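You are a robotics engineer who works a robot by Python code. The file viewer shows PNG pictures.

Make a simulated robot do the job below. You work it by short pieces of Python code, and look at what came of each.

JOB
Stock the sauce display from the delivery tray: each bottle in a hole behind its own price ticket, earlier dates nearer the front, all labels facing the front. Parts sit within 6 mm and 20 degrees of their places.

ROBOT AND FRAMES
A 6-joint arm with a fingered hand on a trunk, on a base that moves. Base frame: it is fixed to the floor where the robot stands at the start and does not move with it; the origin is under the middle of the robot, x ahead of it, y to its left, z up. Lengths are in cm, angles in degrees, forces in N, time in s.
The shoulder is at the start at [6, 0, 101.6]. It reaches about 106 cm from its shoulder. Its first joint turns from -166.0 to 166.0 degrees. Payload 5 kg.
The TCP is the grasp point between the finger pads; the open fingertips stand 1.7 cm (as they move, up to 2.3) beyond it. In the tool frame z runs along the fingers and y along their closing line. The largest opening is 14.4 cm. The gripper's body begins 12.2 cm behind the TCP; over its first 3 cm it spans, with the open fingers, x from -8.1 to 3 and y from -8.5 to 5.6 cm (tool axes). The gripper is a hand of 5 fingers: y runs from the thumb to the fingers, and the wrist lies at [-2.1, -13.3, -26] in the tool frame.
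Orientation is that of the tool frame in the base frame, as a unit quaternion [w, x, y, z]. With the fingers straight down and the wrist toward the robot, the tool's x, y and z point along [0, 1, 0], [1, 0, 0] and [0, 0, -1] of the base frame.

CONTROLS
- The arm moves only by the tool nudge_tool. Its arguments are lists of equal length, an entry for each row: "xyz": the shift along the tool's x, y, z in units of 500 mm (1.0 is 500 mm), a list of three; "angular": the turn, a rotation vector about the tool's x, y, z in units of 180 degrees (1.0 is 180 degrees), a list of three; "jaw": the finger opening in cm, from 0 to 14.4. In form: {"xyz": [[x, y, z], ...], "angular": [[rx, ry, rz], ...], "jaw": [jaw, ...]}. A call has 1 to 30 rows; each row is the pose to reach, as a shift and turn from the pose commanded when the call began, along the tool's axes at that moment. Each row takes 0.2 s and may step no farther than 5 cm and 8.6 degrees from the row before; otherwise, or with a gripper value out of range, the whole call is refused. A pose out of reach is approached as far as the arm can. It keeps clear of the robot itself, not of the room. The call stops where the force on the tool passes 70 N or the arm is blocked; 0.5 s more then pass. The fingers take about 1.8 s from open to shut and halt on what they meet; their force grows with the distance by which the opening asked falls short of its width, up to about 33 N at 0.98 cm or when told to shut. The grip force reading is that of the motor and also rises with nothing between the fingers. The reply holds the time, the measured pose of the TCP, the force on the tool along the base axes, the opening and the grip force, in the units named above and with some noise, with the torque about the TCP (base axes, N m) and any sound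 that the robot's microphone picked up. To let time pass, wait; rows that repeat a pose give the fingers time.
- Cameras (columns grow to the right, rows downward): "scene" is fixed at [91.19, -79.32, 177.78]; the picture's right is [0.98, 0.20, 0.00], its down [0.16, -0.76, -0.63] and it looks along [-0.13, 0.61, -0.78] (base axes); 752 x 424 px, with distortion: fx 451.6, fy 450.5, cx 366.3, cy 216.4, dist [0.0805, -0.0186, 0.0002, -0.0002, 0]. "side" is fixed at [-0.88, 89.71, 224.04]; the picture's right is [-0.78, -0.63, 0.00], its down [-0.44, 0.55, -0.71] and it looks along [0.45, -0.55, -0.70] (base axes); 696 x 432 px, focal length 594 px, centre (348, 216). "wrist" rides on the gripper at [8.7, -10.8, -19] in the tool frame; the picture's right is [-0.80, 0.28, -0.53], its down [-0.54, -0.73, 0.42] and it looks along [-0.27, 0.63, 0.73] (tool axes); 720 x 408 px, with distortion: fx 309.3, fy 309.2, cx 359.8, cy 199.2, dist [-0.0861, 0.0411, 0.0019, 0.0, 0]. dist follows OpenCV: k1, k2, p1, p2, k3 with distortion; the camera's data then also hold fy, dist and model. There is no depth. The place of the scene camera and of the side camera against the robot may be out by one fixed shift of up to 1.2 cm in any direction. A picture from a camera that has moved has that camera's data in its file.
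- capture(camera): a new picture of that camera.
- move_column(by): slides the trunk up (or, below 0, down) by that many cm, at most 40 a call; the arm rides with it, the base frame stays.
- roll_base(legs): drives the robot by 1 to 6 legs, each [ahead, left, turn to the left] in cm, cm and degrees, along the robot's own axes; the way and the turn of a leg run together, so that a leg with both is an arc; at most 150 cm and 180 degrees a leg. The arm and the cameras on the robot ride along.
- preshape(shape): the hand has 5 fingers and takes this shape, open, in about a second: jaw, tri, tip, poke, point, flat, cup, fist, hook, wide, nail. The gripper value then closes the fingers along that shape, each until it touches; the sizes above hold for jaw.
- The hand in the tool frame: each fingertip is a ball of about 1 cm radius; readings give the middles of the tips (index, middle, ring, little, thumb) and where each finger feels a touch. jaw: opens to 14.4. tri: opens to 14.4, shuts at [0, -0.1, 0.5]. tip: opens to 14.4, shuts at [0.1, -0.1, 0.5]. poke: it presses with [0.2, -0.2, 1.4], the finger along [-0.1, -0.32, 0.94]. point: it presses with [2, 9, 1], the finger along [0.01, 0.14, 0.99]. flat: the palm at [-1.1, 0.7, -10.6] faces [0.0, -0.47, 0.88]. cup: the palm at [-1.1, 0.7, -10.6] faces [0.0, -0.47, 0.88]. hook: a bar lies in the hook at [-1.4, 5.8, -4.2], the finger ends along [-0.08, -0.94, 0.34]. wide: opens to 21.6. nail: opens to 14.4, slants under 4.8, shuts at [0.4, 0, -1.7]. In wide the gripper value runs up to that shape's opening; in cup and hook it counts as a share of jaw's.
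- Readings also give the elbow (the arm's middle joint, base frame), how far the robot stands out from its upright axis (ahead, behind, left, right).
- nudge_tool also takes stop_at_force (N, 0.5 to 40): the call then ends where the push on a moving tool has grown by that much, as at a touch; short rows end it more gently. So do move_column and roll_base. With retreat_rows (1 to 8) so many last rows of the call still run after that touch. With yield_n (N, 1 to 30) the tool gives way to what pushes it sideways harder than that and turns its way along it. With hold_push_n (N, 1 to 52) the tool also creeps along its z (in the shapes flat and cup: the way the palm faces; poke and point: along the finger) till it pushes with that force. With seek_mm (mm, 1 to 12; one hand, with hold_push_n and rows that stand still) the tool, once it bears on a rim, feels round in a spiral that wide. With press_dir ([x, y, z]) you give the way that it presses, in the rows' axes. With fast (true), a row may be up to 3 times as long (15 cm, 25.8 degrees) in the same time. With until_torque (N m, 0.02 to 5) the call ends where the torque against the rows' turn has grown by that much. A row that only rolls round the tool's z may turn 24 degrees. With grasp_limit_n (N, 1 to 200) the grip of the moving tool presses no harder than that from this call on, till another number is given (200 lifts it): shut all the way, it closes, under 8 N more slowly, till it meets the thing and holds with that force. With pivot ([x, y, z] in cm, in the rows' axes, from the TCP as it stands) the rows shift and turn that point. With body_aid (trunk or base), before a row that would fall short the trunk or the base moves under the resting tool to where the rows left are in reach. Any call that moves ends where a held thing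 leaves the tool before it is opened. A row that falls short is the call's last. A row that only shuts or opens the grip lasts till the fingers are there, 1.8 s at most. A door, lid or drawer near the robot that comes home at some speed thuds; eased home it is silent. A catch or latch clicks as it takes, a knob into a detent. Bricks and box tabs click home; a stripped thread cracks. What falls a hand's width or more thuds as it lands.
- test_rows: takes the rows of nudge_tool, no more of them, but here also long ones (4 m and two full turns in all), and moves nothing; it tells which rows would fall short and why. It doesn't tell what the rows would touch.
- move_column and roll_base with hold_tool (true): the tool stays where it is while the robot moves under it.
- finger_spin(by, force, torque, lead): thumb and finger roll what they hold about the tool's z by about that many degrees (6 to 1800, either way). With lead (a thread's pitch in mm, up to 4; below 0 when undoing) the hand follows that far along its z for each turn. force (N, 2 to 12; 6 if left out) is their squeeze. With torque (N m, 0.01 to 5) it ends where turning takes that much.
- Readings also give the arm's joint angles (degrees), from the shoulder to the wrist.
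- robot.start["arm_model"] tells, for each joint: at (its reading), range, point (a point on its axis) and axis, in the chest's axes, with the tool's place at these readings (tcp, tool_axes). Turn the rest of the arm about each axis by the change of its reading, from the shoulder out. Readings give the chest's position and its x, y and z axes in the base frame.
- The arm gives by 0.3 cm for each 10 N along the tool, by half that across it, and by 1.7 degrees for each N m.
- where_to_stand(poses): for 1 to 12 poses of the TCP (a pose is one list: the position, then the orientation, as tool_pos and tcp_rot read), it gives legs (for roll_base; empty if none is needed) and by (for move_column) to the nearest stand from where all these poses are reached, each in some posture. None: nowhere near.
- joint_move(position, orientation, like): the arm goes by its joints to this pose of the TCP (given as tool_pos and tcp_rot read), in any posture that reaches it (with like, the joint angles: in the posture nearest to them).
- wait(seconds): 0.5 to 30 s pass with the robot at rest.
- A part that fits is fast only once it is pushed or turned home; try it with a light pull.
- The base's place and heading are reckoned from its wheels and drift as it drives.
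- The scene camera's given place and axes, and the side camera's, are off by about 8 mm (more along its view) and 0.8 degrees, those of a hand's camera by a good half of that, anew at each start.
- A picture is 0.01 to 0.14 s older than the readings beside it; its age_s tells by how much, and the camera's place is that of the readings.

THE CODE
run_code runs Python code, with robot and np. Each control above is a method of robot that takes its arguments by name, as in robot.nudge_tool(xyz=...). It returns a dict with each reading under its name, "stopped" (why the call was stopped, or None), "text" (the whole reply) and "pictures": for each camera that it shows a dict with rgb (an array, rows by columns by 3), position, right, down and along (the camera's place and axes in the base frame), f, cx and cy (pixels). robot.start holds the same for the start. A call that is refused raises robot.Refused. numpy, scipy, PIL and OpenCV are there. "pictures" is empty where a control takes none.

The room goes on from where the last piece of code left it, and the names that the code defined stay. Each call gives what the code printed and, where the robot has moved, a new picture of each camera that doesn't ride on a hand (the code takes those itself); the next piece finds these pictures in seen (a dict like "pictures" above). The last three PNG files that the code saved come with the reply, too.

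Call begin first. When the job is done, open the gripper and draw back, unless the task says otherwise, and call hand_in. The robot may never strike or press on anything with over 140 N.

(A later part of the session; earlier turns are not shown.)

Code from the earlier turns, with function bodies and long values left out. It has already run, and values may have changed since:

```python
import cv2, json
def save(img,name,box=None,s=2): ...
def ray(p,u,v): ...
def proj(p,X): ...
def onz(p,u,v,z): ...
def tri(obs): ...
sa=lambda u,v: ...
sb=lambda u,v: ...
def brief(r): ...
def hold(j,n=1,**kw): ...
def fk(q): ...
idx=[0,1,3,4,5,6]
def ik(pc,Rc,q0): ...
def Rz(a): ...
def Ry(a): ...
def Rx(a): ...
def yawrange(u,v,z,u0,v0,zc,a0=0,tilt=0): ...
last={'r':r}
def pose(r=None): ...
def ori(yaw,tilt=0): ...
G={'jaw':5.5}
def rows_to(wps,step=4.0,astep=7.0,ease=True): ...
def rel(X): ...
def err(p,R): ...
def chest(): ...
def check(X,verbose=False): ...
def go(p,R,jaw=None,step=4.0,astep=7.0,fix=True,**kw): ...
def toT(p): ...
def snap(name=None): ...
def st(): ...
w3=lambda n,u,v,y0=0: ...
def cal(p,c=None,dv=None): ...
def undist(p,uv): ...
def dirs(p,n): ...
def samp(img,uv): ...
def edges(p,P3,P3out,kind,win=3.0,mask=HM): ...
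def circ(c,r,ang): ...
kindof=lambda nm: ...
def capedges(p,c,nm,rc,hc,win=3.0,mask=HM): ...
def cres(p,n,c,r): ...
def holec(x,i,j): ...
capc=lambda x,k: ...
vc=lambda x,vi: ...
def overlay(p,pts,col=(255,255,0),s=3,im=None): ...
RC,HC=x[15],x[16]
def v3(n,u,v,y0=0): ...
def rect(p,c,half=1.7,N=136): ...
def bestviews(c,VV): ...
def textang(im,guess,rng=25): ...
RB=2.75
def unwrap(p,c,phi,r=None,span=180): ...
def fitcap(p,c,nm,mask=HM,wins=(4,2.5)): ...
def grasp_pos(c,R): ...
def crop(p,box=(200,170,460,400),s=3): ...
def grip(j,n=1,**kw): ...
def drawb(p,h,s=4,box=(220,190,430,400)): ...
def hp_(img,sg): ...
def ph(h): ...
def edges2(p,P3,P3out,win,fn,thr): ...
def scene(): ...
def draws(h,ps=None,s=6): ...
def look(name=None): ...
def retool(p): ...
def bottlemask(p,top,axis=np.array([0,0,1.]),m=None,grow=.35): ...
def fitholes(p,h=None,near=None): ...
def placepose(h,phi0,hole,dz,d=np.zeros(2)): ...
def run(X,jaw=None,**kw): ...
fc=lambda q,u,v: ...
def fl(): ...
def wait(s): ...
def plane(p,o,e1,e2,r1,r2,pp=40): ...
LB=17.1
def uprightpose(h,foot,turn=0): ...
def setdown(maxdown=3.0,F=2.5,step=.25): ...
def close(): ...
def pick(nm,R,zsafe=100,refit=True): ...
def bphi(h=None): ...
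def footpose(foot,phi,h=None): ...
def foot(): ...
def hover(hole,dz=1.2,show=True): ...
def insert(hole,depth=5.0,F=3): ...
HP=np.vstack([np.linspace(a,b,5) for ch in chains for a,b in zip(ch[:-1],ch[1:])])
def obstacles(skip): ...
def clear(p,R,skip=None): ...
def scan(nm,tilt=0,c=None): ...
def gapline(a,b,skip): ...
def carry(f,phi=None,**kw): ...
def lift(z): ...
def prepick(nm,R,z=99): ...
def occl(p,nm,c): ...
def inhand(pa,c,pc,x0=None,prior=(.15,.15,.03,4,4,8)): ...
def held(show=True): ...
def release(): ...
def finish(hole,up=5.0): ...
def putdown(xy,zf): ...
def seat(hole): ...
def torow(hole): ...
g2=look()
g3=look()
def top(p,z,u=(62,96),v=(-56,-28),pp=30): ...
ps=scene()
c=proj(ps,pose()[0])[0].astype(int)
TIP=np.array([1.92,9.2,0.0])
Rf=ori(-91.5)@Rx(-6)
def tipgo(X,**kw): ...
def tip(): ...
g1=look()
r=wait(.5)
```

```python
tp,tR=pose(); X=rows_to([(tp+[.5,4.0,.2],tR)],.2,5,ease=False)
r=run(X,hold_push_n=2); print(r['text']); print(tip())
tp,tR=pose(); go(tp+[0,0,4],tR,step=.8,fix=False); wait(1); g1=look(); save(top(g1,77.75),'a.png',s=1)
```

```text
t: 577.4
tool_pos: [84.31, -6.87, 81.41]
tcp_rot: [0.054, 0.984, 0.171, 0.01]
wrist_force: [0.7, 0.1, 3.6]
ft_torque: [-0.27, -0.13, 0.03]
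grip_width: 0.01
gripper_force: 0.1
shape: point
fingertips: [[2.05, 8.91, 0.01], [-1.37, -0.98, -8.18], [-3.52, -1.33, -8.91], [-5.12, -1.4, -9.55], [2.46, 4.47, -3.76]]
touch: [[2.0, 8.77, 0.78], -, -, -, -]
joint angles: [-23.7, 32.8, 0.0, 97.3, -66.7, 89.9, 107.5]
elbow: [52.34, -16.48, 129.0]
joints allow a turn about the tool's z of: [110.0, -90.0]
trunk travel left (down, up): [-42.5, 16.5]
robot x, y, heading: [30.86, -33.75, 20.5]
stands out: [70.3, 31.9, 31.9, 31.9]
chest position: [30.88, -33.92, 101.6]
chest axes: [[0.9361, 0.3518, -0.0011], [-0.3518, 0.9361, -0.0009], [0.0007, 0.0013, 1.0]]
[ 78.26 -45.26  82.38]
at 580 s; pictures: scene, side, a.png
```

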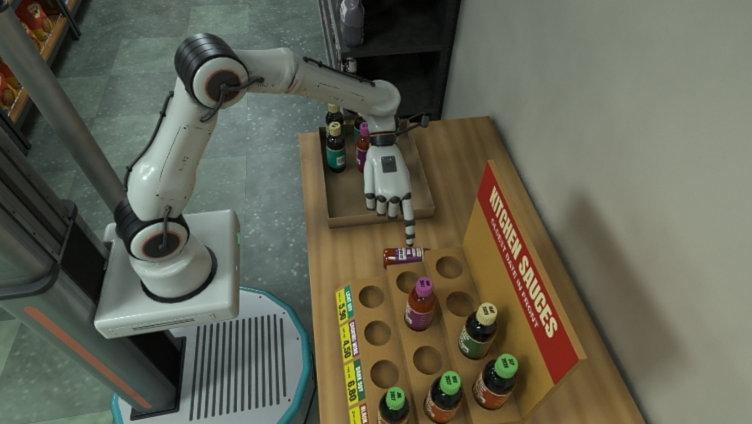

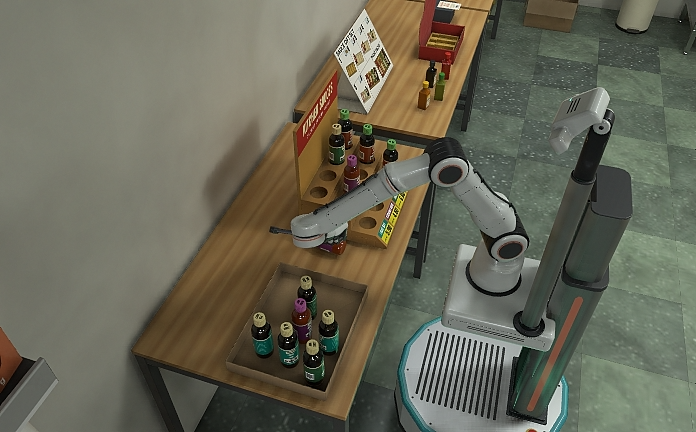

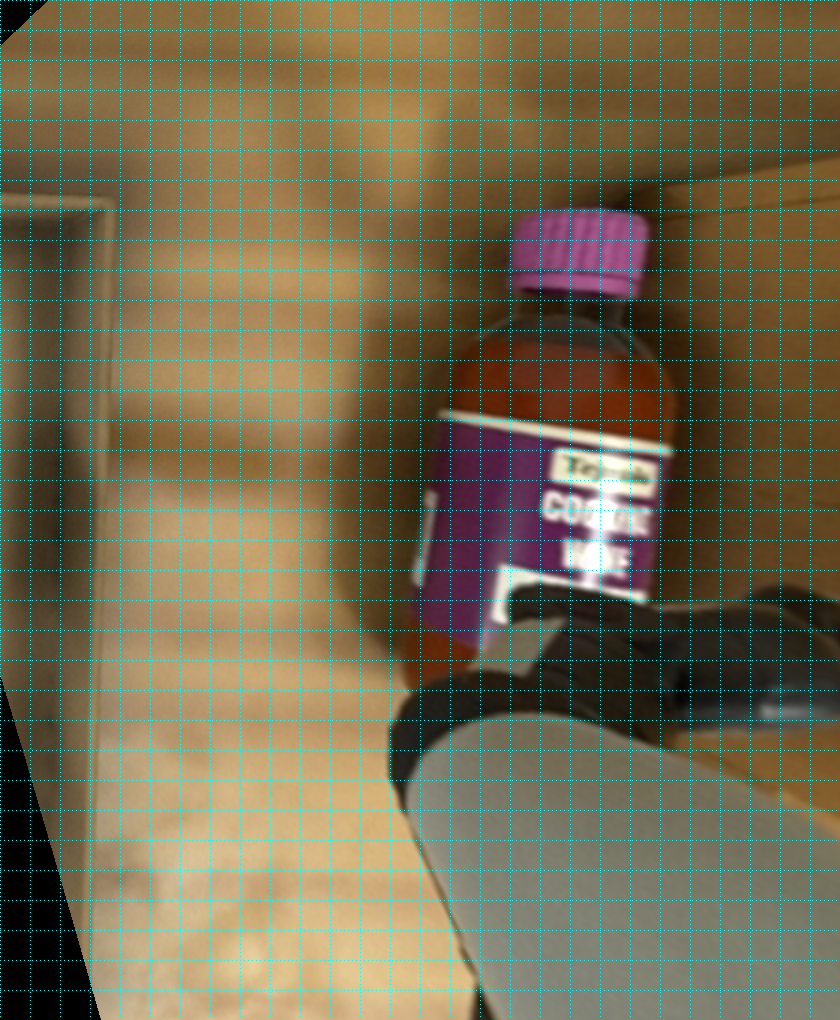

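```python
TIP=np.array([2.0,9.0,0.0])
tipgo([77.8,-49.6,85],step=1.5); r=tipgo([77.8,-49.7,80.3],step=.5,stop_at_force=2.5,fix=False); print(tip(),r['stopped'],r['wrist_force'])
r=tipgo([78.4,-44.8,80.3],step=.22,stop_at_force=5,fix=False); print(tip(),r['stopped'],r['wrist_force'],r.get('touch'))
wait(1); tp,tR=pose(); go(tp+[0,-.7,0],tR,fix=False); go(tp+[0,-.7,8],tR,step=1.5,fix=False)
go([74,-40,100],ori(-70)); wait(1); g1=look(); go([76,-46,100],ori(-30)); g2=look()
save(np.hstack([top(g1,77.75),top(g2,77.75)]),'a.png',s=1)
```

```text
[ 77.52 -49.72  80.36] None [-0.2, 0.2, -0.2]
STOPPED stopped in row 20: the force on the tool changed by as much as was asked; the commanded pose now lies on the row's line, as far along as the tool got
[ 78.29 -46.04  80.86] stopped in row 20: the force on the tool changed by as much as was asked; the commanded pose now lies on the row's line, as far along as the tool got [1.0, -2.0, 2.9] [[2.1, 8.13, 0.43], None, None, None, None]
at 600 s; pictures: scene, side, a.png
```

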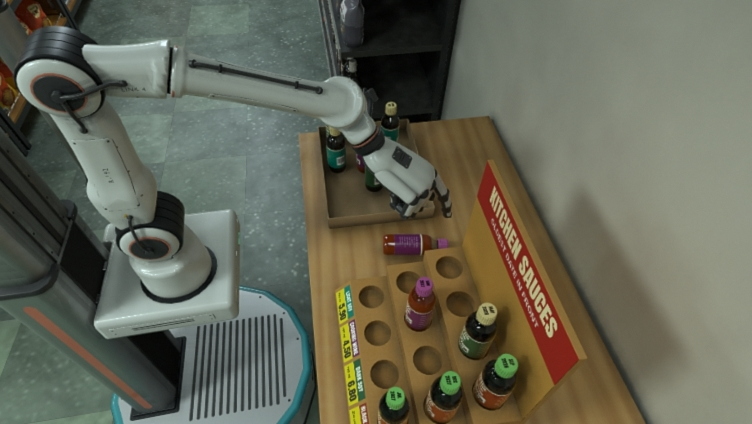

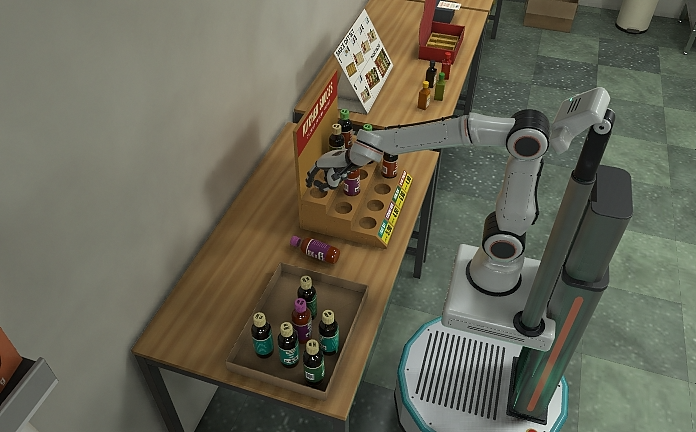

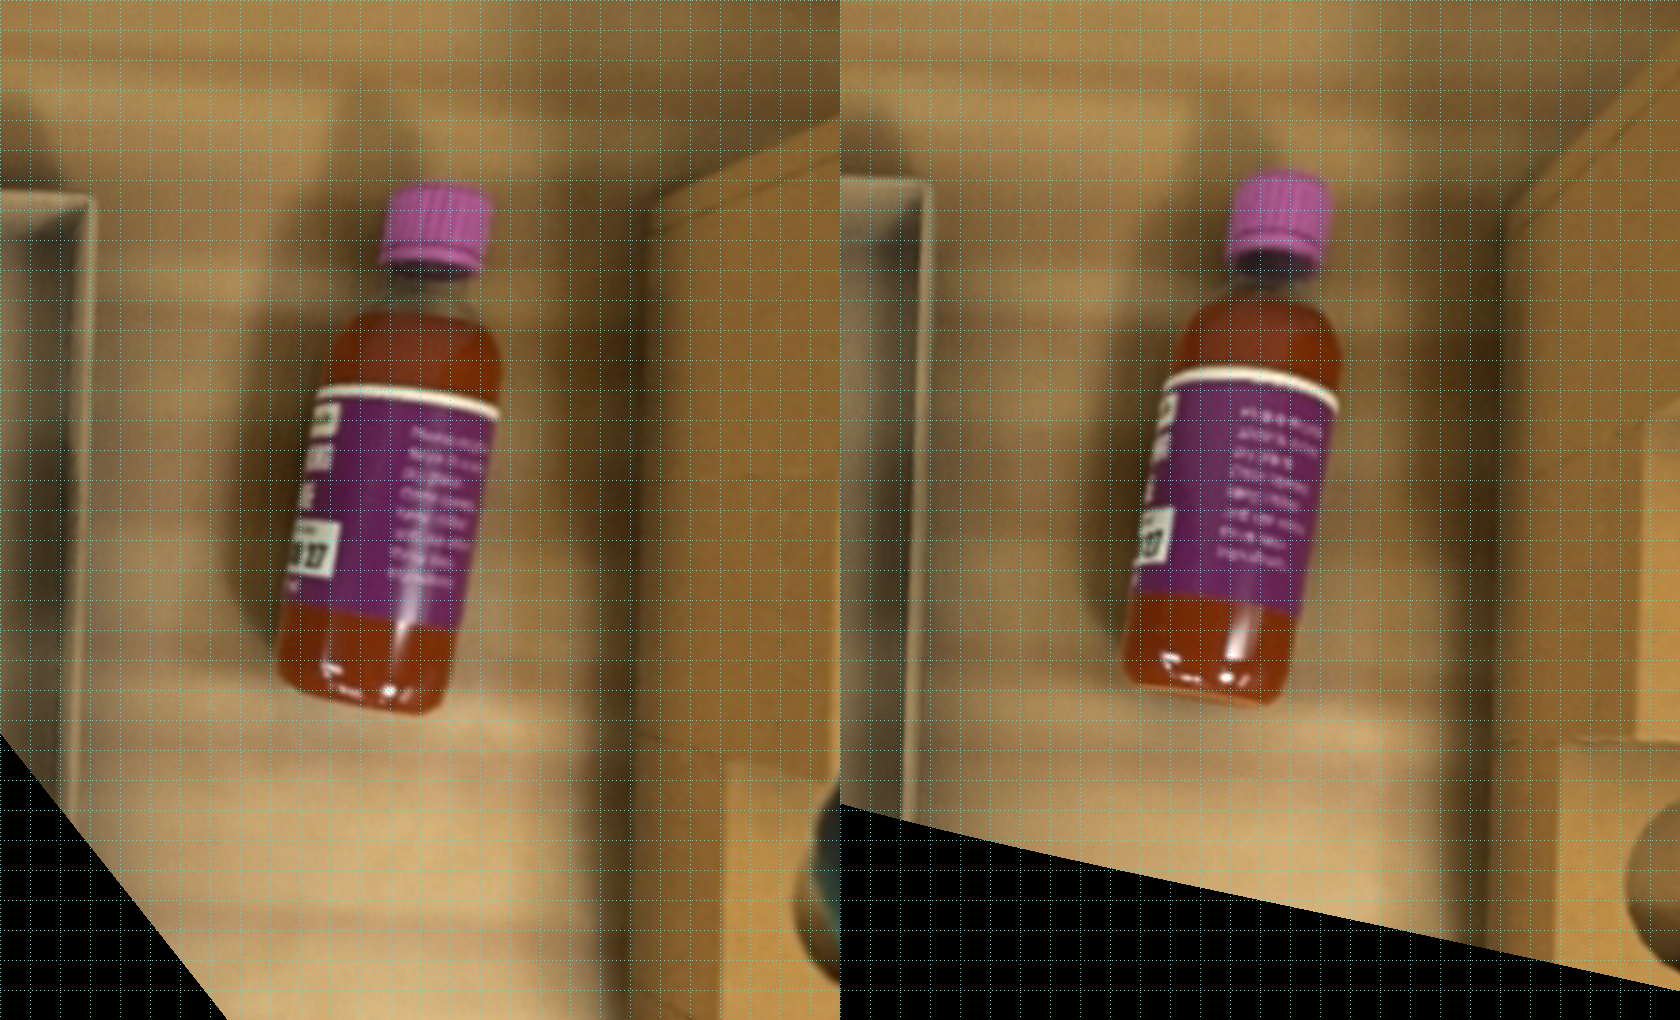

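```python
Ff=np.array([72.7,-39.9,77.75]); ax=np.array([89.8-72.7,-42.7+39.9,0]); ax/=np.linalg.norm(ax); yb=np.degrees(np.arctan2(ax[1],ax[0])); print(yb)
Gp=Ff+7.2*ax+[0,0,.8]
for t0 in (-20,-30):
    R0=ori(yb-90,t0); g0=Gp-R0@np.array([0,0,.3])
    wp=[(g0+[0,0,16],ori(yb-90,0)),(g0+[0,0,10],R0),(g0,R0),(g0+[0,0,4],R0),(np.array([83,-39.5,86.5]),ori(yb-90,t0+45)),(np.array([86,-39.5,86.5]),ori(yb-90,t0+90)),(np.array([86,-39.5,83]),ori(yb-90,t0+90)),(np.array([80,-38.5,88]),ori(yb-90,t0+90))]
    X=rows_to(wp); print(t0,check(X,True))
    xyz,ang=rel(wp); r=robot.test_rows(xyz=xyz,angular=ang,jaw=[5]*len(xyz)); print(r['text'])
    c,Rc=chest(); q=np.array(last['r']['joint angles'])
    for p_,R_ in X:
        q,e=ik(Rc.T@(p_-c),Rc.T@R_,q)
        if any(np.allclose(p_,w[0]) for w in wp): print('  ',q.round(),'wrist',(Rc@fk(q)[2][5]+c).round(),'elbow',(Rc@fk(q)[2][3]+c).round())
```

```text
-9.299241682063414
ik err 11.15 jump 10 min [ -33.   -4.    0.   65. -102.   48.   42.] max [ -3.  51.   0. 116. -44. 126. 172.]
-20 False
would fall short: row 6, 7, 8 (row 6: joint 6 at its end (1 is at the shoulder); short by 1.5 cm and 25.0 degrees; another posture of the arm reaches the last pose; with body_aid the robot looks for a place from which the rows are in reach)
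fingertips at the last pose, as now bent (base frame): [[91.1, -16.1, 89.8], [80.3, -8.3, 89.5], [78.9, -8.1, 87.7], [77.8, -8.4, 86.3], [86.8, -12.4, 91.6]]
   [-15.  27.   0.  84. -67. 106.  88.] wrist [ 80. -28. 121.] elbow [ 41. -38. 131.]
   [-12.  44.   0.  65. -73. 126.  62.] wrist [ 89. -29. 114.] elbow [ 50. -37. 124.]
   [-12.  51.   0.  69. -65. 113.  74.] wrist [ 89. -29. 104.] elbow [ 52. -37. 121.]
   [-12.  48.   0.  68. -67. 118.  70.] wrist [ 89. -29. 108.] elbow [ 51. -37. 122.]
   [-21.  25.   0. 104. -71.  75. 136.] wrist [ 72. -24. 109.] elbow [ 40. -36. 132.]
   [ -28.   34.    0.  103. -102.   87.  172.] wrist [ 70. -17. 101.] elbow [ 43. -32. 128.]
   [ -29.   40.    0.   99. -101.   88.  172.] wrist [ 72. -17.  98.] elbow [ 45. -31. 126.]
   [ -33.   25.    0.  114. -100.   89.  172.] wrist [ 64. -17. 104.] elbow [ 39. -33. 132.]
ik err 7.14 jump 10 min [-30.  -4.   0.  51. -97.  48.  38.] max [ -3.  60.   0. 117. -44. 147. 172.]
-30 False
would fall short: row 6, 7, 8 (row 6: joint 6 at its end (1 is at the shoulder); short by 0.9 cm and 14.0 degrees; another posture of the arm reaches the last pose; with body_aid the robot looks for a place from which the rows are in reach)
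fingertips at the last pose, as now bent (base frame): [[91.4, -16.1, 89.7], [80.7, -8.2, 90.9], [79.0, -8.1, 89.4], [77.7, -8.4, 88.2], [87.4, -12.3, 92.0]]
   [-15.  27.   0.  84. -67. 106.  88.] wrist [ 80. -28. 121.] elbow [ 42. -38. 131.]
   [-11.  54.   0.  51. -87. 147.  38.] wrist [ 93. -30. 112.] elbow [ 53. -37. 119.]
   [-11.  60.   0.  55. -74. 131.  55.] wrist [ 93. -30. 102.] elbow [ 55. -37. 116.]
   [-11.  57.   0.  54. -78. 136.  49.] wrist [ 93. -30. 106.] elbow [ 54. -37. 117.]
   [-19.  29.   0.  95. -66.  82. 119.] wrist [ 76. -25. 111.] elbow [ 42. -36. 131.]
   [-26.  30.   0. 108. -97.  78. 172.] wrist [ 69. -20. 103.] elbow [ 42. -34. 130.]
   [-26.  35.   0. 105. -96.  78. 172.] wrist [ 70. -20. 100.] elbow [ 44. -33. 128.]
   [-30.  21.   0. 117. -95.  80. 172.] wrist [ 63. -19. 105.] elbow [ 37. -34. 133.]
at 600 s; pictures: scene, side
```

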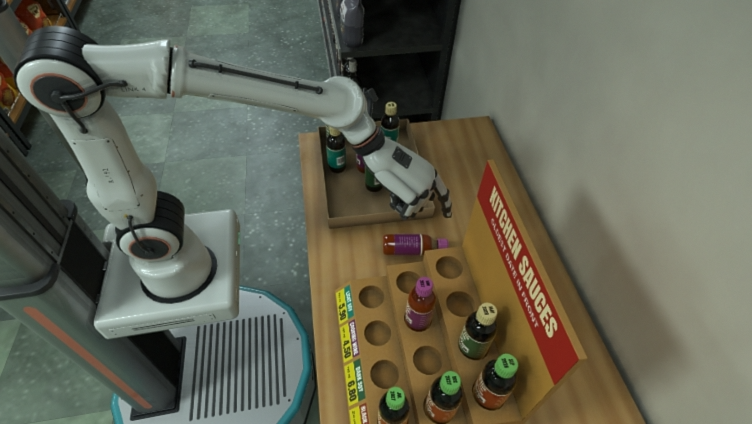

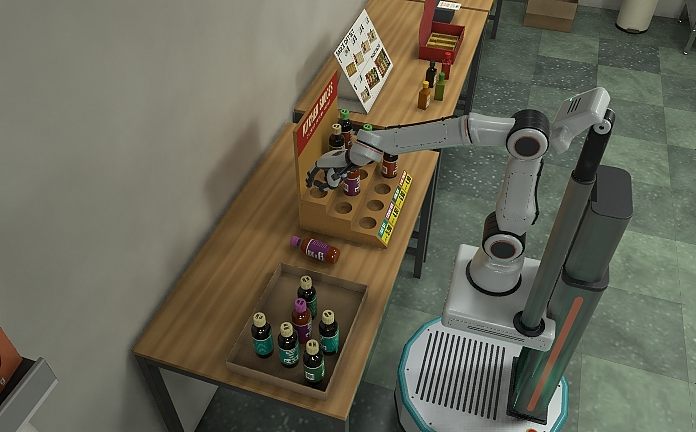

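```python
HB=np.vstack([HP,[(x_,y_,z_,1.2) for x_ in(-7,-2.5,2.1) for y_,z_ in((4.6,-10),(2,-13),(-1,-16),(-4,-17),(-7,-13),(-3,-12))]])
HB[:,1]+=np.where(HB[:,2]>-6,np.sign(HB[:,1])*np.clip((HB[:,2]+8)/8.5,0,1)*1.1*(HB[:,0]>-2),0)  # opened to 7.2
def boxd(X,lo_,hi_): return np.linalg.norm(np.maximum(np.maximum(np.array(lo_)-X,X-np.array(hi_)),0),axis=1)
def roomclear(p,R):
    X=HB[:,:3]@R.T+p-[0,0,.8]; r_=HB[:,3]
    B={'table':([53,-120,0],[120,10,75]),'s0':([58,-89,75],[71.2,-51,80.25]),'s1':([71.2,-89,75],[80,-51.2,84.7]),'s2':([80,-89,75],[89,-51.3,89.2]),'board':([89,-89,75],[90.2,-51.3,117]),'trayR':([59.5,-30.6,75],[89,-29.6,79.4]),'trayB':([88.6,-30.6,75],[90.2,8,79.4])}
    return {k:round(float((boxd(X,*b)-r_).min()),1) for k,b in B.items()}
Gp=Ff+8.0*ax+[0,0,.8]
c,Rc=chest()
for t0 in (-30,-35):
    R0=ori(yb-90,t0); g0=Gp-R0@np.array([0,0,.3]); print(t0,'grip',roomclear(g0,R0))
    for y in (-90,-80,-70,-60):
        pe=np.array([84,-38.5,83.9]); Re=ori(y,t0+90)
        X=rows_to([(g0+[0,0,16],ori(yb-90,0)),(g0+[0,0,10],R0),(g0,R0),(g0+[0,0,4],R0),(pe+[0,0,3],Re),(pe,Re),(pe-7*Re[:,2],Re)])
        print('  ',y,check(X,True),roomclear(pe,Re))
```

```text
-30 grip {'table': 1.0, 's0': 8.0, 's1': 0.7, 's2': 0.6, 'board': 3.8, 'trayR': 3.3, 'trayB': 5.1}
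ik err 8.39 jump 12 min [-29.  -4.   0.  48. -98.  48.  35.] max [ -3.  62.   0. 127. -44. 150. 172.]
   -90 False {'table': 4.1, 's0': 6.9, 's1': 3.5, 's2': 3.6, 'board': 7.5, 'trayR': 3.0, 'trayB': 5.4}
ik err 9.49 jump 13 min [ -23.   -4.    0.   48. -100.   48.   35.] max [ -3.  62.   0. 133. -44. 150. 172.]
   -80 False {'table': 4.1, 's0': 5.1, 's1': 3.3, 's2': 3.0, 'board': 6.4, 'trayR': 3.8, 'trayB': 6.0}
ik err 10.45 jump 16 min [ -17.   -4.    0.   48. -102.   40.   35.] max [ -3.  62.   0. 137. -44. 150. 172.]
   -70 False {'table': 4.1, 's0': 4.1, 's1': 3.0, 's2': 2.8, 'board': 5.3, 'trayR': 3.9, 'trayB': 6.6}
ik err 11.32 jump 20 min [ -15.   -4.    0.   48. -104.   23.   35.] max [ -3.  62.   0. 138. -44. 150. 172.]
   -60 False {'table': 4.1, 's0': 3.6, 's1': 1.4, 's2': 2.8, 'board': 4.5, 'trayR': 4.1, 'trayB': 7.4}
-35 grip {'table': 1.0, 's0': 8.1, 's1': 0.8, 's2': 0.5, 'board': 3.4, 'trayR': 3.3, 'trayB': 4.8}
ik err 6.15 jump 16 min [ -28.   -4.    0.   40. -103.   48.   18.] max [ -3.  68.   0. 127. -44. 164. 172.]
   -90 False {'table': 4.8, 's0': 7.2, 's1': 3.5, 's2': 3.6, 'board': 7.3, 'trayR': 3.7, 'trayB': 5.4}
ik err 7.19 jump 16 min [ -23.   -4.    0.   40. -103.   48.   18.] max [ -3.  68.   0. 133. -44. 164. 172.]
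   -80 False {'table': 4.8, 's0': 5.5, 's1': 3.3, 's2': 3.1, 'board': 6.1, 'trayR': 3.8, 'trayB': 6.0}
ik err 8.14 jump 16 min [ -17.   -4.    0.   40. -103.   40.   18.] max [ -3.  68.   0. 137. -44. 164. 172.]
   -70 False {'table': 4.8, 's0': 4.5, 's1': 3.0, 's2': 2.8, 'board': 5.1, 'trayR': 3.9, 'trayB': 6.6}
ik err 9.07 jump 22 min [ -15.   -4.    0.   40. -106.   24.   18.] max [ -3.  68.   0. 138. -44. 164. 172.]
   -60 False {'table': 4.8, 's0': 4.6, 's1': 1.4, 's2': 2.8, 'board': 4.5, 'trayR': 4.1, 'trayB': 7.4}
at 600 s; pictures: none, as the robot has not moved
```

```python
def allik(p,R,dz=0,n=30):
    sols=[]; rng=np.random.default_rng(0)
    for i in range(n):
        q=np.zeros(7); q[idx]=[-15,35,90,*rng.uniform(-160,160,3)]
        q,e=ik(Rc.T@(p-c-[0,0,dz]),Rc.T@R,q)
        if e<.05 and not any(np.abs(q-s).max()<3 for s in sols): sols.append(q.round())
    return sols
R0=ori(yb-90,-30); g0=Gp-R0@np.array([0,0,.3])
for dz in (-10,0,12):
    print('trunk',dz,'start',allik(g0,R0,dz,14))
    for y in (-140,-120,-100,-60,-30,0):
        print('   ',y,allik(np.array([84,-38.5,83.9]),ori(y,60),dz,14))
```

```text
trunk -10 start [array([-10.,  56.,   0.,  48., -90., 150.,  35.]), array([ -10.,   56.,    0.,   48., -146., -150.,  -21.])]
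    -140 [array([-29.,  44.,   0.,  78., -97., 124., 160.])]
    -120 [array([-30.,  31.,   0., 101., 145., -99.,  54.])]
    -100 [array([-28.,  20.,   0., 119., 120., -77.,  48.])]
    -60 [array([  -7.,    6.,    0.,  139., -160.,   39., -138.]), array([ -7.,   6.,   0., 139.,  40., -39.,  63.])]
    -30 [array([ 14.,  12.,   0., 131., -42., -45., 115.]), array([ 14.,  12.,   0., 131., 115.,  45., -89.])]
    0 [array([ 22.,  27.,   0., 107., -75., -71., 141.]), array([ 22.,  27.,   0., 107.,  66.,  71., -78.])]
trunk 0 start [array([-10.,  62.,   0.,  51., -76., 133.,  52.])]
    -140 [array([-29.,  54.,   0.,  78., -92., 116., 172.])]
    -120 [array([-30.,  42.,   0., 100., 141., -93.,  61.])]
    -100 [array([ -28.,   33.,    0.,  118., -109.,   76., -162.]), array([-28.,  33.,   0., 118., 114., -76.,  60.])]
    -60 [array([ -7.,  23.,   0., 138.,  37., -57.,  78.])]
    -30 [array([ 14.,  27.,   0., 130., -27., -56., 102.]), array([  14.,   27.,    0.,  130.,  123.,   56., -108.])]
    0 [array([ 22.,  39.,   0., 107., -69., -71., 128.]), array([ 22.,  39.,   0., 107.,  72.,  71., -91.])]
trunk 12 start [array([-10.,  73.,   0.,  48., -68., 122.,  63.])]
    -140 [array([ -29.,   68.,    0.,   71.,  163., -109.,   71.])]
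    -120 [array([ -30.,   57.,    0.,   94.,  -95.,   89., -164.]), array([-30.,  57.,   0.,  94., 137., -89.,  68.])]
    -100 [array([ -28.,   50.,    0.,  112., -114.,   76., -149.]), array([-28.,  50.,   0., 112., 108., -76.,  73.])]
    -60 [array([ -7.,  45.,   0., 131.,  39., -74.,  90.])]
    -30 [array([ 14.,  47.,   0., 124., -17., -69.,  96.]), array([  14.,   47.,    0.,  124.,  125.,   69., -122.])]
    0 [array([ 22.,  55.,   0., 101., -63., -72., 117.]), array([  22.,   55.,    0.,  101.,   77.,   72., -102.])]
at 600 s; pictures: none, as the robot has not moved
```

```python
def track(wp,dz,q=None):
    q=np.array(last['r']['joint angles']) if q is None else q; worst=0;out=[]
    for p_,R_ in rows_to(wp,6,10,ease=False):
        q,e=ik(Rc.T@(p_-c-[0,0,dz]),Rc.T@R_,q); worst=max(worst,e)
    return round(worst,1),q.round()
for dz in (8,0,-8):
    for t0 in (-30,-35,-40,-45):
        R0=ori(yb-90,t0); g0=Gp-R0@np.array([0,0,.3]); print('start',dz,t0,track([(g0+[0,0,12],ori(yb-90,0)),(g0,ori(yb-90,0)),(g0,R0)],dz),track([(g0+[0,0,12],ori(yb-90,0)),(g0,ori(yb-90,0)),(g0+[0,0,6],R0)],dz)[0])
for dz in (0,-8,-16,-24):
    for t1 in (50,55,60):
        print('end',dz,t1,[track([(np.array([80,-40,95]),ori(-100,0)),(np.array([u_,-39,83.9]),ori(y,t1))],dz) for y,u_ in((-100,84),(-112,84),(-100,96))])
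```

```text
start 8 -30 (np.float64(0.0), array([-10.,  69.,   0.,  50., -70., 125.,  60.])) 0.0
start 8 -35 (np.float64(0.0), array([-10.,  75.,   0.,  39., -78., 138.,  47.])) 0.0
start 8 -40 (np.float64(0.0), array([  -9.,   86.,    0.,   21., -102.,  164.,   17.])) 0.2
start 8 -45 (np.float64(1.7), array([  -9.,   85.,    0.,   24., -101.,  164.,   15.])) 1.9
start 0 -30 (np.float64(0.0), array([-10.,  62.,   0.,  51., -76., 133.,  52.])) 0.0
start 0 -35 (np.float64(0.0), array([-10.,  68.,   0.,  42., -86., 146.,  37.])) 0.0
start 0 -40 (np.float64(0.4), array([ -10.,   73.,    0.,   33., -102.,  164.,   17.])) 1.4
start 0 -45 (np.float64(2.1), array([  -9.,   73.,    0.,   35., -102.,  164.,   15.])) 3.1
start -8 -30 (np.float64(0.0), array([-10.,  57.,   0.,  49., -86., 146.,  39.])) 0.0
start -8 -35 (np.float64(0.1), array([ -10.,   62.,    0.,   40., -103.,  164.,   19.])) 1.6
start -8 -40 (np.float64(1.8), array([ -10.,   62.,    0.,   42., -102.,  164.,   16.])) 3.4
start -8 -45 (np.float64(3.5), array([  -9.,   62.,    0.,   43., -102.,  164.,   14.])) 5.1
end 0 50 [(np.float64(2.9), array([-26.,  29.,   0., 111., -92.,  73., 172.])), (np.float64(1.5), array([-27.,  35.,   0., 103., -88.,  84., 172.])), (np.float64(0.0), array([-21.,  42.,   0.,  93., -95.,  69., 171.]))]
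end 0 55 [(np.float64(5.0), array([-27.,  30.,   0., 110., -93.,  76., 172.])), (np.float64(3.4), array([-28.,  37.,   0., 101., -91.,  88., 172.])), (np.float64(1.9), array([-22.,  43.,   0.,  91., -97.,  72., 172.]))]
end 0 60 [(np.float64(7.1), array([-28.,  32.,   0., 108., -95.,  80., 172.])), (np.float64(5.3), array([-29.,  40.,   0.,  99., -94.,  92., 172.])), (np.float64(3.9), array([-23.,  45.,   0.,  89., -99.,  76., 172.]))]
end -8 50 [(np.float64(0.0), array([-26.,  20.,   0., 116., -93.,  73., 171.])), (np.float64(0.0), array([-28.,  26.,   0., 106., -89.,  86., 167.])), (np.float64(0.0), array([-21.,  34.,   0.,  93., -91.,  72., 161.]))]
end -8 55 [(np.float64(2.0), array([-27.,  21.,   0., 115., -95.,  76., 172.])), (np.float64(0.6), array([-29.,  27.,   0., 107., -93.,  88., 172.])), (np.float64(0.0), array([-22.,  35.,   0.,  95., -97.,  72., 170.]))]
end -8 60 [(np.float64(4.1), array([-28.,  22.,   0., 113., -97.,  79., 172.])), (np.float64(2.5), array([-29.,  29.,   0., 105., -96.,  92., 172.])), (np.float64(1.6), array([ -22.,   36.,    0.,   94., -100.,   75.,  172.]))]
end -16 50 [(np.float64(0.0), array([-26.,  12.,   0., 113., -90.,  78., 159.])), (np.float64(0.0), array([-28.,  20.,   0., 103., -89.,  92., 156.])), (np.float64(0.0), array([-21.,  28.,   0.,  90., -88.,  76., 151.]))]
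end -16 55 [(np.float64(0.0), array([-27.,  12.,   0., 115., -95.,  78., 167.])), (np.float64(0.0), array([-29.,  20.,   0., 105., -93.,  92., 163.])), (np.float64(0.0), array([-22.,  28.,   0.,  93., -94.,  75., 159.]))]
end -16 60 [(np.float64(0.8), array([-28.,  13.,   0., 117., -99.,  79., 172.])), (np.float64(0.0), array([-30.,  21.,   0., 107., -97.,  93., 169.])), (np.float64(0.0), array([-22.,  28.,   0.,  96., -99.,  75., 168.]))]
end -24 50 [(np.float64(0.0), array([-26.,   7.,   0., 107., -88.,  83., 146.])), (np.float64(0.0), array([-28.,  15.,   0.,  97., -90.,  99., 144.])), (np.float64(0.0), array([-21.,  24.,   0.,  84., -86.,  81., 139.]))]
end -24 55 [(np.float64(0.0), array([-27.,   7.,   0., 110., -93.,  82., 154.])), (np.float64(0.0), array([-29.,  15.,   0., 100., -94.,  98., 151.])), (np.float64(0.0), array([-22.,  23.,   0.,  88., -91.,  79., 148.]))]
end -24 60 [(np.float64(0.0), array([-28.,   7.,   0., 113., -98.,  82., 162.])), (np.float64(0.0), array([-30.,  15.,   0., 103., -98.,  98., 158.])), (np.float64(0.0), array([-22.,  23.,   0.,  92., -96.,  78., 156.]))]
at 600 s; pictures: none, as the robot has not moved
```

```python
go([78,-40,101],ori(-70))
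r=robot.preshape(shape='tri'); last['r']=r; grip(7.2,2); print(last['r']['fingertips'])
T0=-32; R0=ori(yb-90,T0); Gp=Ff+8.0*ax+[0,0,.8]; g0=Gp-R0@np.array([0,-.1,.3])
go(g0+[0,0,14],ori(yb-90,0)); go(g0+[0,0,7],R0,astep=4); st()
def drawlying(p,F,a,s=3,im=None,col=(0,255,255)):
    e1=np.cross(a,[0,1,0.]);e1/=np.linalg.norm(e1);e2=np.cross(a,e1);an=np.radians(np.arange(0,360,12))
    for r_,d in((RB,0),(RB,LB-7),(RC,LB),(RC,LB-HC)):
        im=overlay(p,proj(p,F+a*d+r_*(np.outer(np.cos(an),e1)+np.outer(np.sin(an),e2))),col,s,im)
    return im
p=look(); im=drawlying(p,Ff,ax); save((im[450:,500:1400]*1.2).clip(0,255),'a.png',s=1)
```

```text
[[1.11, 4.51, 0.59], [-1.33, 4.6, 0.48], [-3.52, -0.98, -7.86], [-5.09, -1.2, -8.8], [0.01, -4.74, 0.43]]
t 610.7 pos [ 80.69 -41.26  86.01] z [-0.52  0.08 -0.85] yaw -98.9 F [-0.7, 0.4, -0.3] w 7.17 gf 0.0 q [-10.4, 58.4, 0.0, 47.5, -88.1, 148.0, 36.4] None
at 611 s; pictures: scene, side, a.png
```

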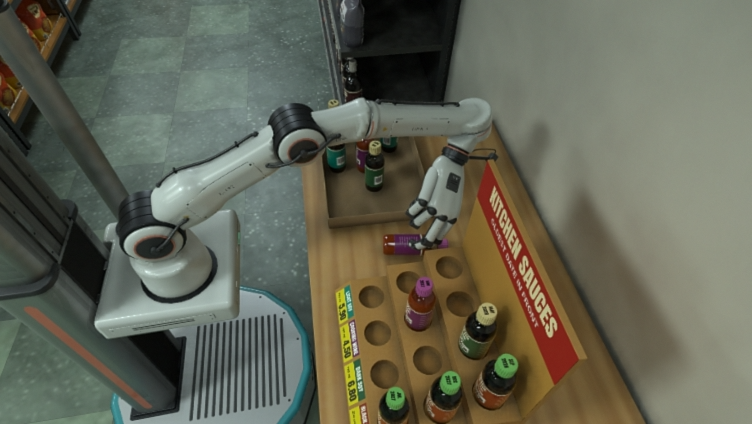

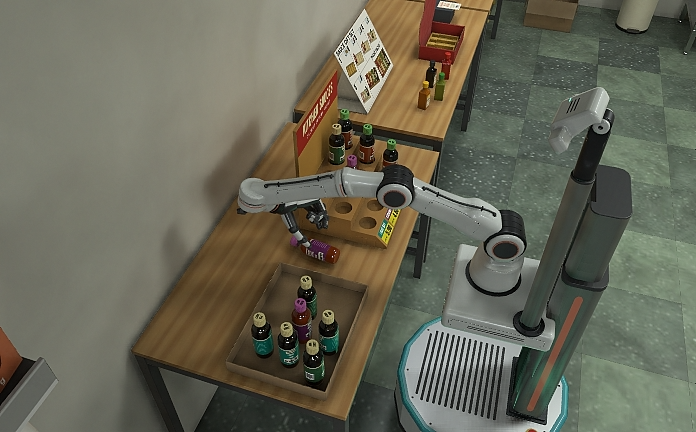

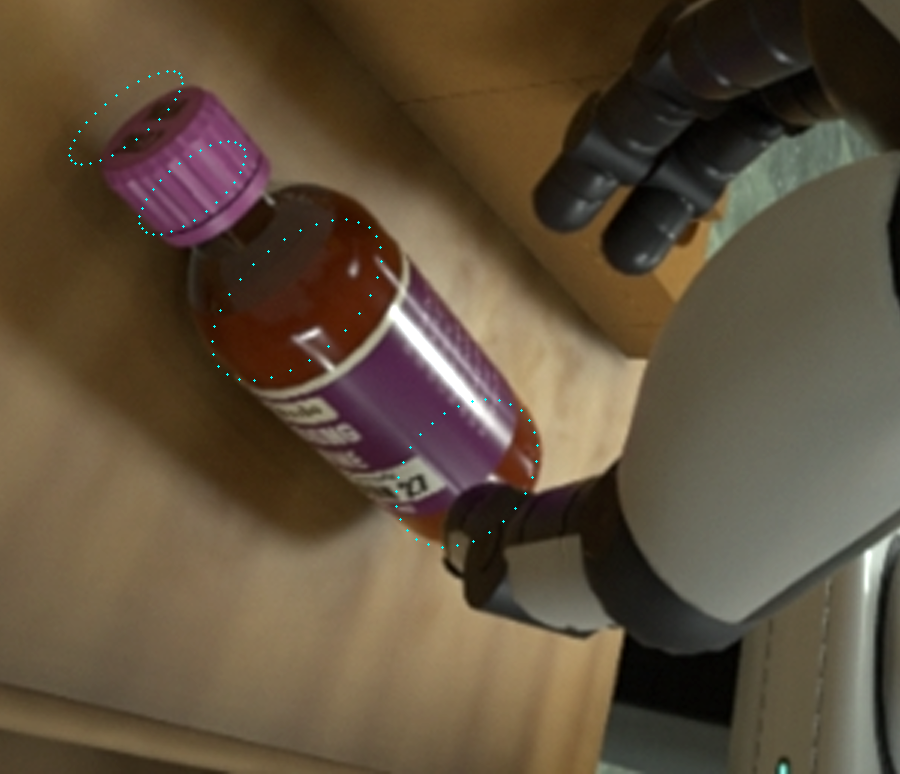

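```python
r=go(g0,R0,step=.6,stop_at_force=3,fix=False); st(); fl(); pl0=look()
if not r['stopped']:
    FG=22; close(); fl(); pl1=look(); tp,tR=pose()
    go(tp+[0,0,1.5],tR,step=.5,fix=False); wait(1); fl(); pl2=look()
    save(np.hstack([crop(q,(220,170,430,400)) for q in (pl0,pl1,pl2)]),'a.png',s=1)
else: save(crop(pl0),'a.png',s=1)
```

```text
t 614.4 pos [ 80.75 -41.43  78.66] z [-0.52  0.09 -0.85] yaw -99.5 F [-0.8, 0.9, -0.2] w 7.17 gf 0.1 q [-10.2, 63.5, 0.0, 48.6, -78.6, 137.2, 47.8] None
614.4 w 7.17 gf 0.1 Fz -0.2 I [1.2, 4.64, 0.55] M [-1.33, 4.6, 0.48] T [0.01, -4.74, 0.43] touch None
616.8 w 4.76 gf 21.7 Fz 0.0 I [1.29, 3.24, 0.6] M [-1.31, 3.42, 0.51] T [0.02, -3.61, 0.42] touch [[1.08, 2.58, 0.29], [-1.31, 2.67, 0.49], None, None, [-0.04, -2.81, 0.31]]
619.4 w 4.73 gf 21.9 Fz -2.79 I [1.29, 3.24, 0.6] M [-1.28, 3.43, 0.57] T [0.19, -3.58, 0.41] touch [[1.09, 2.69, 0.3], [-1.3, 2.71, 0.54], None, None, [-0.05, -2.83, 0.33]]
at 619 s; pictures: scene, side, a.png
```

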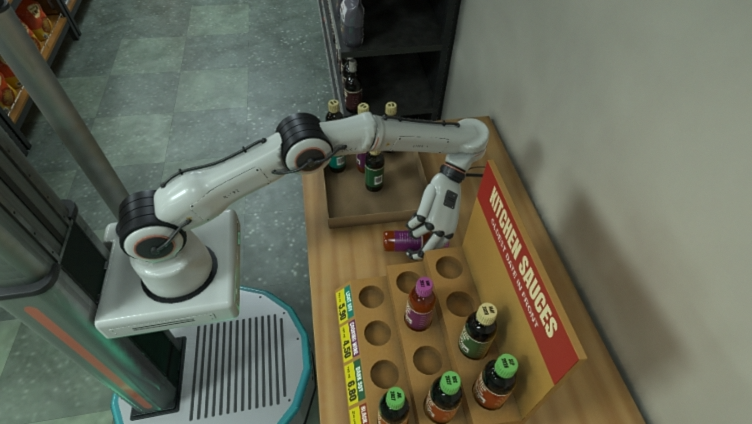

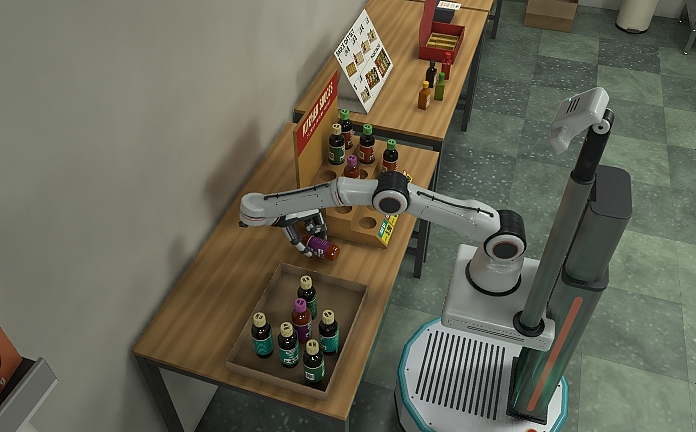

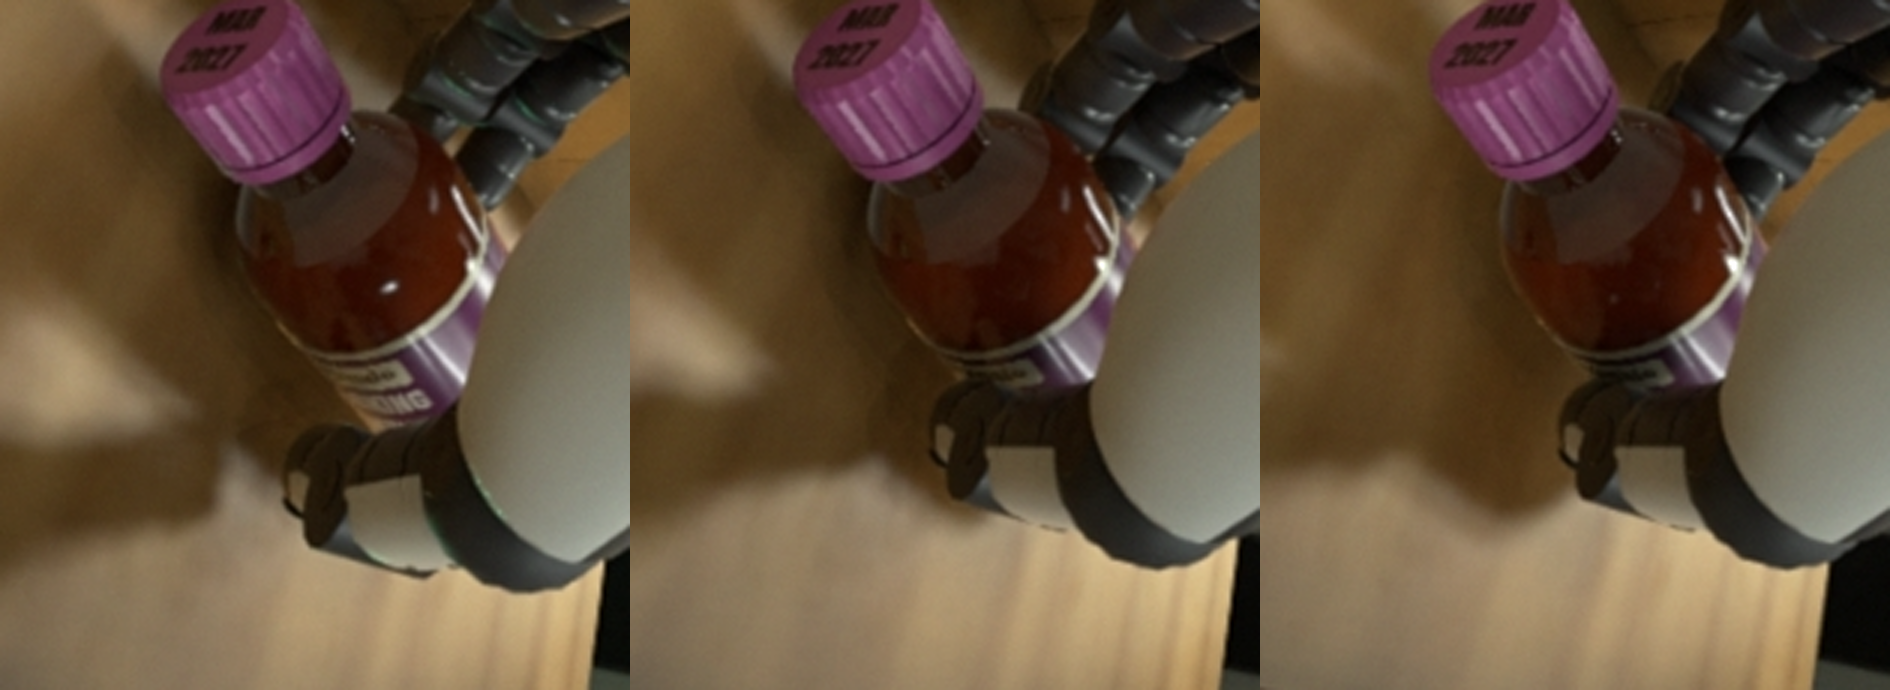

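```python
tpg,tRg=pl1['tp'],pl1['tR']; a_t=tRg.T@ax
go([81.5,-40.5,82],ori(yb-90,T0),step=1,fix=False)
go([83,-39.5,85.5],ori(yb-90,5),step=1,astep=2.5,fix=False); st(); fl()
r=robot.move_column(by=-22,hold_tool=True); last['r']=r; st(); fl(); print(r['chest position'])
go([84,-39,86.7],ori(-103,T0+90),step=1,astep=2.5,fix=False); wait(.5); st(); fl()
tp,tR=pose(); print('axis',tR@a_t)
pl3=look(); ps=scene(); cc=proj(ps,tp)[0].astype(int)
F_=tp-8.4*(tR@a_t)-[0,0,.8]
im=drawlying(ps,F_,tR@a_t,6)
save(np.hstack([crop(pl3,(220,170,430,400)),im[(cc[1]-65)*6:(cc[1]+50)*6,(cc[0]-70)*6:(cc[0]+40)*6]]),'a.png',s=1)
```

```text
t 624.8 pos [ 83.19 -39.61  85.58] z [ 0.08 -0.02 -1.  ] yaw -99.7 F [-0.5, -0.2, -2.6] w 4.63 gf 21.7 q [-16.5, 34.6, 0.0, 85.2, -63.3, 92.6, 103.3] None
624.8 w 4.63 gf 21.7 Fz -2.6 I [1.29, 3.24, 0.6] M [-1.27, 3.41, 0.54] T [-0.03, -3.61, 0.36] touch [[1.11, 2.49, 0.33], [-1.22, 2.69, 0.45], None, None, [-0.03, -2.89, 0.3]]
t 628.5 pos [ 83.21 -39.59  85.63] z [ 0.08 -0.01 -1.  ] yaw -99.7 F [-0.3, -0.8, -2.9] w 4.54 gf 21.7 q [-16.5, 27.2, 0.0, 65.3, -78.7, 124.1, 71.9] None
628.5 w 4.54 gf 21.7 Fz -2.9 I [1.29, 3.24, 0.6] M [-1.27, 3.41, 0.54] T [0.12, -3.72, 0.46] touch [[1.09, 2.54, 0.28], [-1.18, 2.74, 0.41], None, None, [-0.12, -2.95, 0.29]]
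[31.09, -33.96, 79.74]
t 634.2 pos [ 83.92 -39.1   86.68] z [ 0.83 -0.18 -0.53] yaw -102.6 F [-1.1, -0.6, -2.9] w 4.67 gf 22.1 q [-27.9, 7.7, 0.0, 109.8, -95.3, 85.5, 157.3] None
634.2 w 4.67 gf 22.1 Fz -3.05 I [1.22, 3.08, 0.5] M [-1.27, 3.41, 0.54] T [0.04, -3.67, 0.41] touch [[0.98, 2.46, 0.22], [-1.24, 2.72, 0.49], None, None, [-0.12, -2.86, 0.32]]
axis [-0.  0.  1.]
at 634 s; pictures: scene, side, a.png
```

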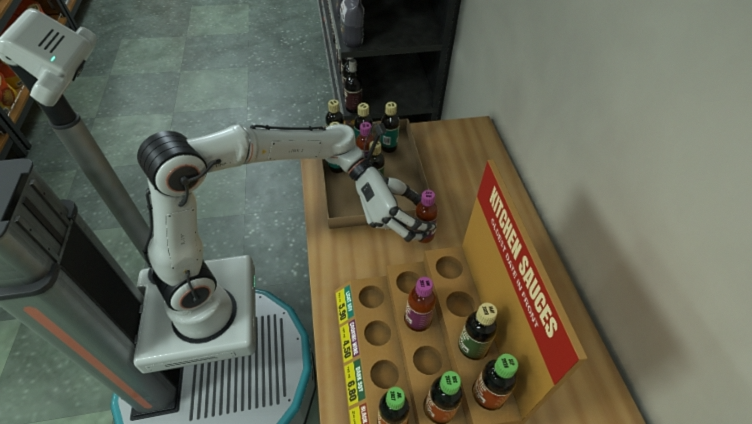

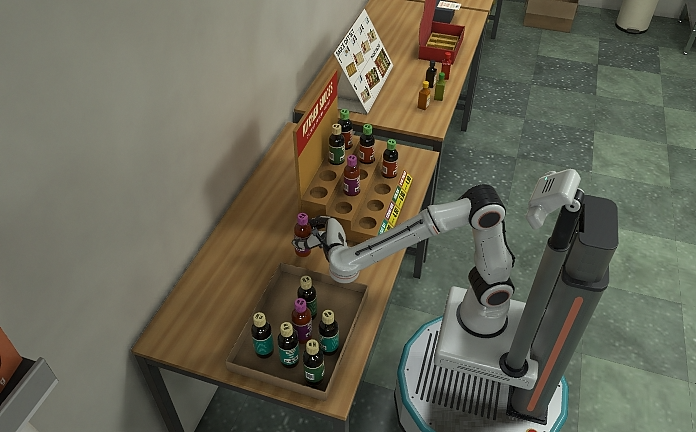

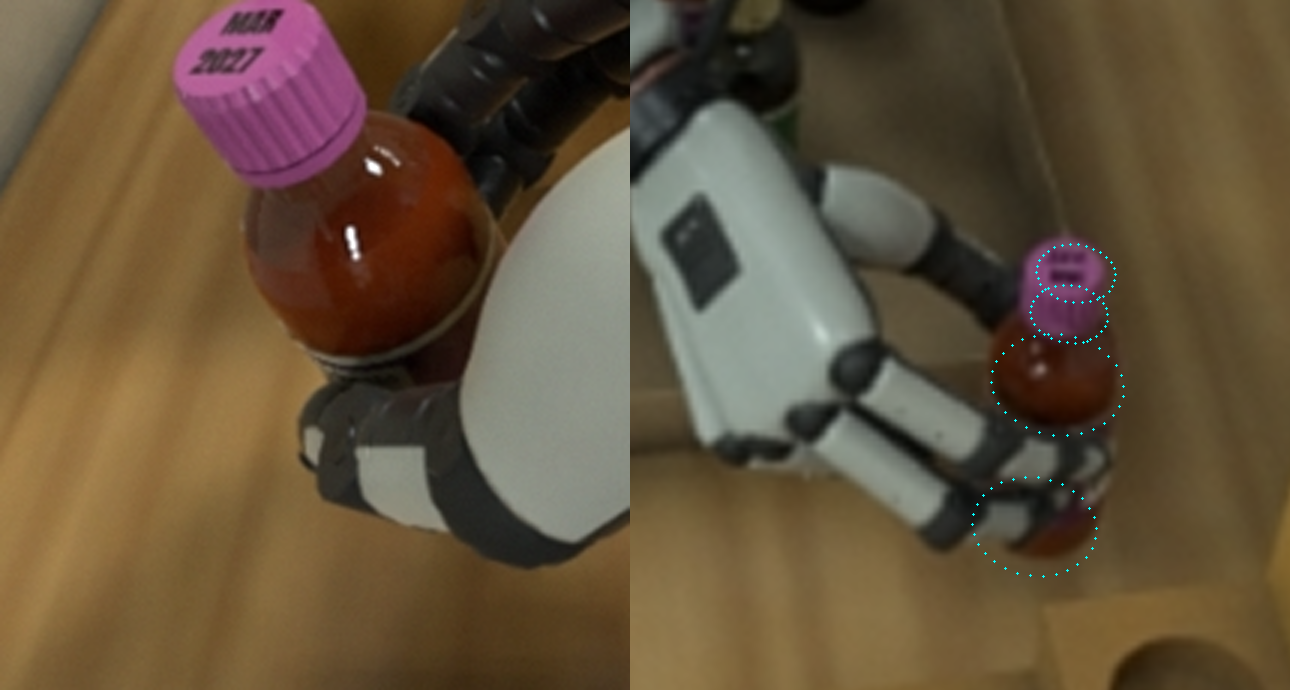

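```python
go([84,-39,86],ori(-103,T0+88),step=1,fix=False)
r=setdown(3.0,F=3.5); st(); fl()
if r['stopped']:
    grip(5.8,1); grip(6.6,1); grip(7.6,2); fl(); tp,tR=pose()
    go(tp-6.5*tR[:,2],tR,step=.8,fix=False); tp,tR=pose(); go(tp+[0,0,13],tR,step=2,fix=False); st()
    go([74,-40,103],ori(-70,15),jaw=5.0)
    r=robot.move_column(by=22,hold_tool=True); last['r']=r; st(); print(r['chest position'])
    go([82,-42,100],ori(-10)); p=look(); c_,k,e=fitcap(p,[84.3,-39.1,92.1],'W-MAR27',wins=(9,6,4,2.5)); print(c_,k,e)
    save(crop(p),'a.png',s=1)
```

```text
STOPPED stopped in row 9: the force on the tool changed by as much as was asked; the commanded pose now lies on the row's line, as far along as the tool got
t 637.5 pos [ 84.   -38.99  84.1 ] z [ 0.81 -0.19 -0.55] yaw -103.0 F [0.9, 0.2, -1.9] w 4.72 gf 22.6 q [-27.9, 9.8, 0.0, 110.2, -94.5, 84.9, 158.7] None
637.5 w 4.72 gf 22.6 Fz -2.04 I [1.22, 3.08, 0.5] M [-1.27, 3.41, 0.54] T [0.07, -3.69, 0.4] touch [[1.01, 2.48, 0.16], [-1.33, 2.59, 0.39], None, None, [-0.05, -2.88, 0.31]]
640.6 w 7.56 gf 0.1 Fz -0.03 I [1.3, 4.7, 0.66] M [-1.21, 4.8, 0.4] T [0.03, -4.9, 0.38] touch None
t 645.8 pos [ 78.69 -37.76 100.66] z [ 0.81 -0.19 -0.55] yaw -103.0 F [0.6, 0.6, 0.3] w 7.57 gf 0.0 q [-32.5, -2.8, 0.0, 100.9, -95.7, 101.5, 132.9] None
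t 652.5 pos [ 74.11 -39.98 102.94] z [ 0.24  0.09 -0.97] yaw -69.8 F [0.6, -0.4, -0.2] w 4.89 gf 0.1 q [-17.9, -5.7, 0.0, 114.7, -62.4, 73.0, 89.7] None
[30.92, -34.06, 101.64]
[ 83.95 -38.61  92.1 ] 14 0.07
at 655 s; pictures: scene, side, a.png
```

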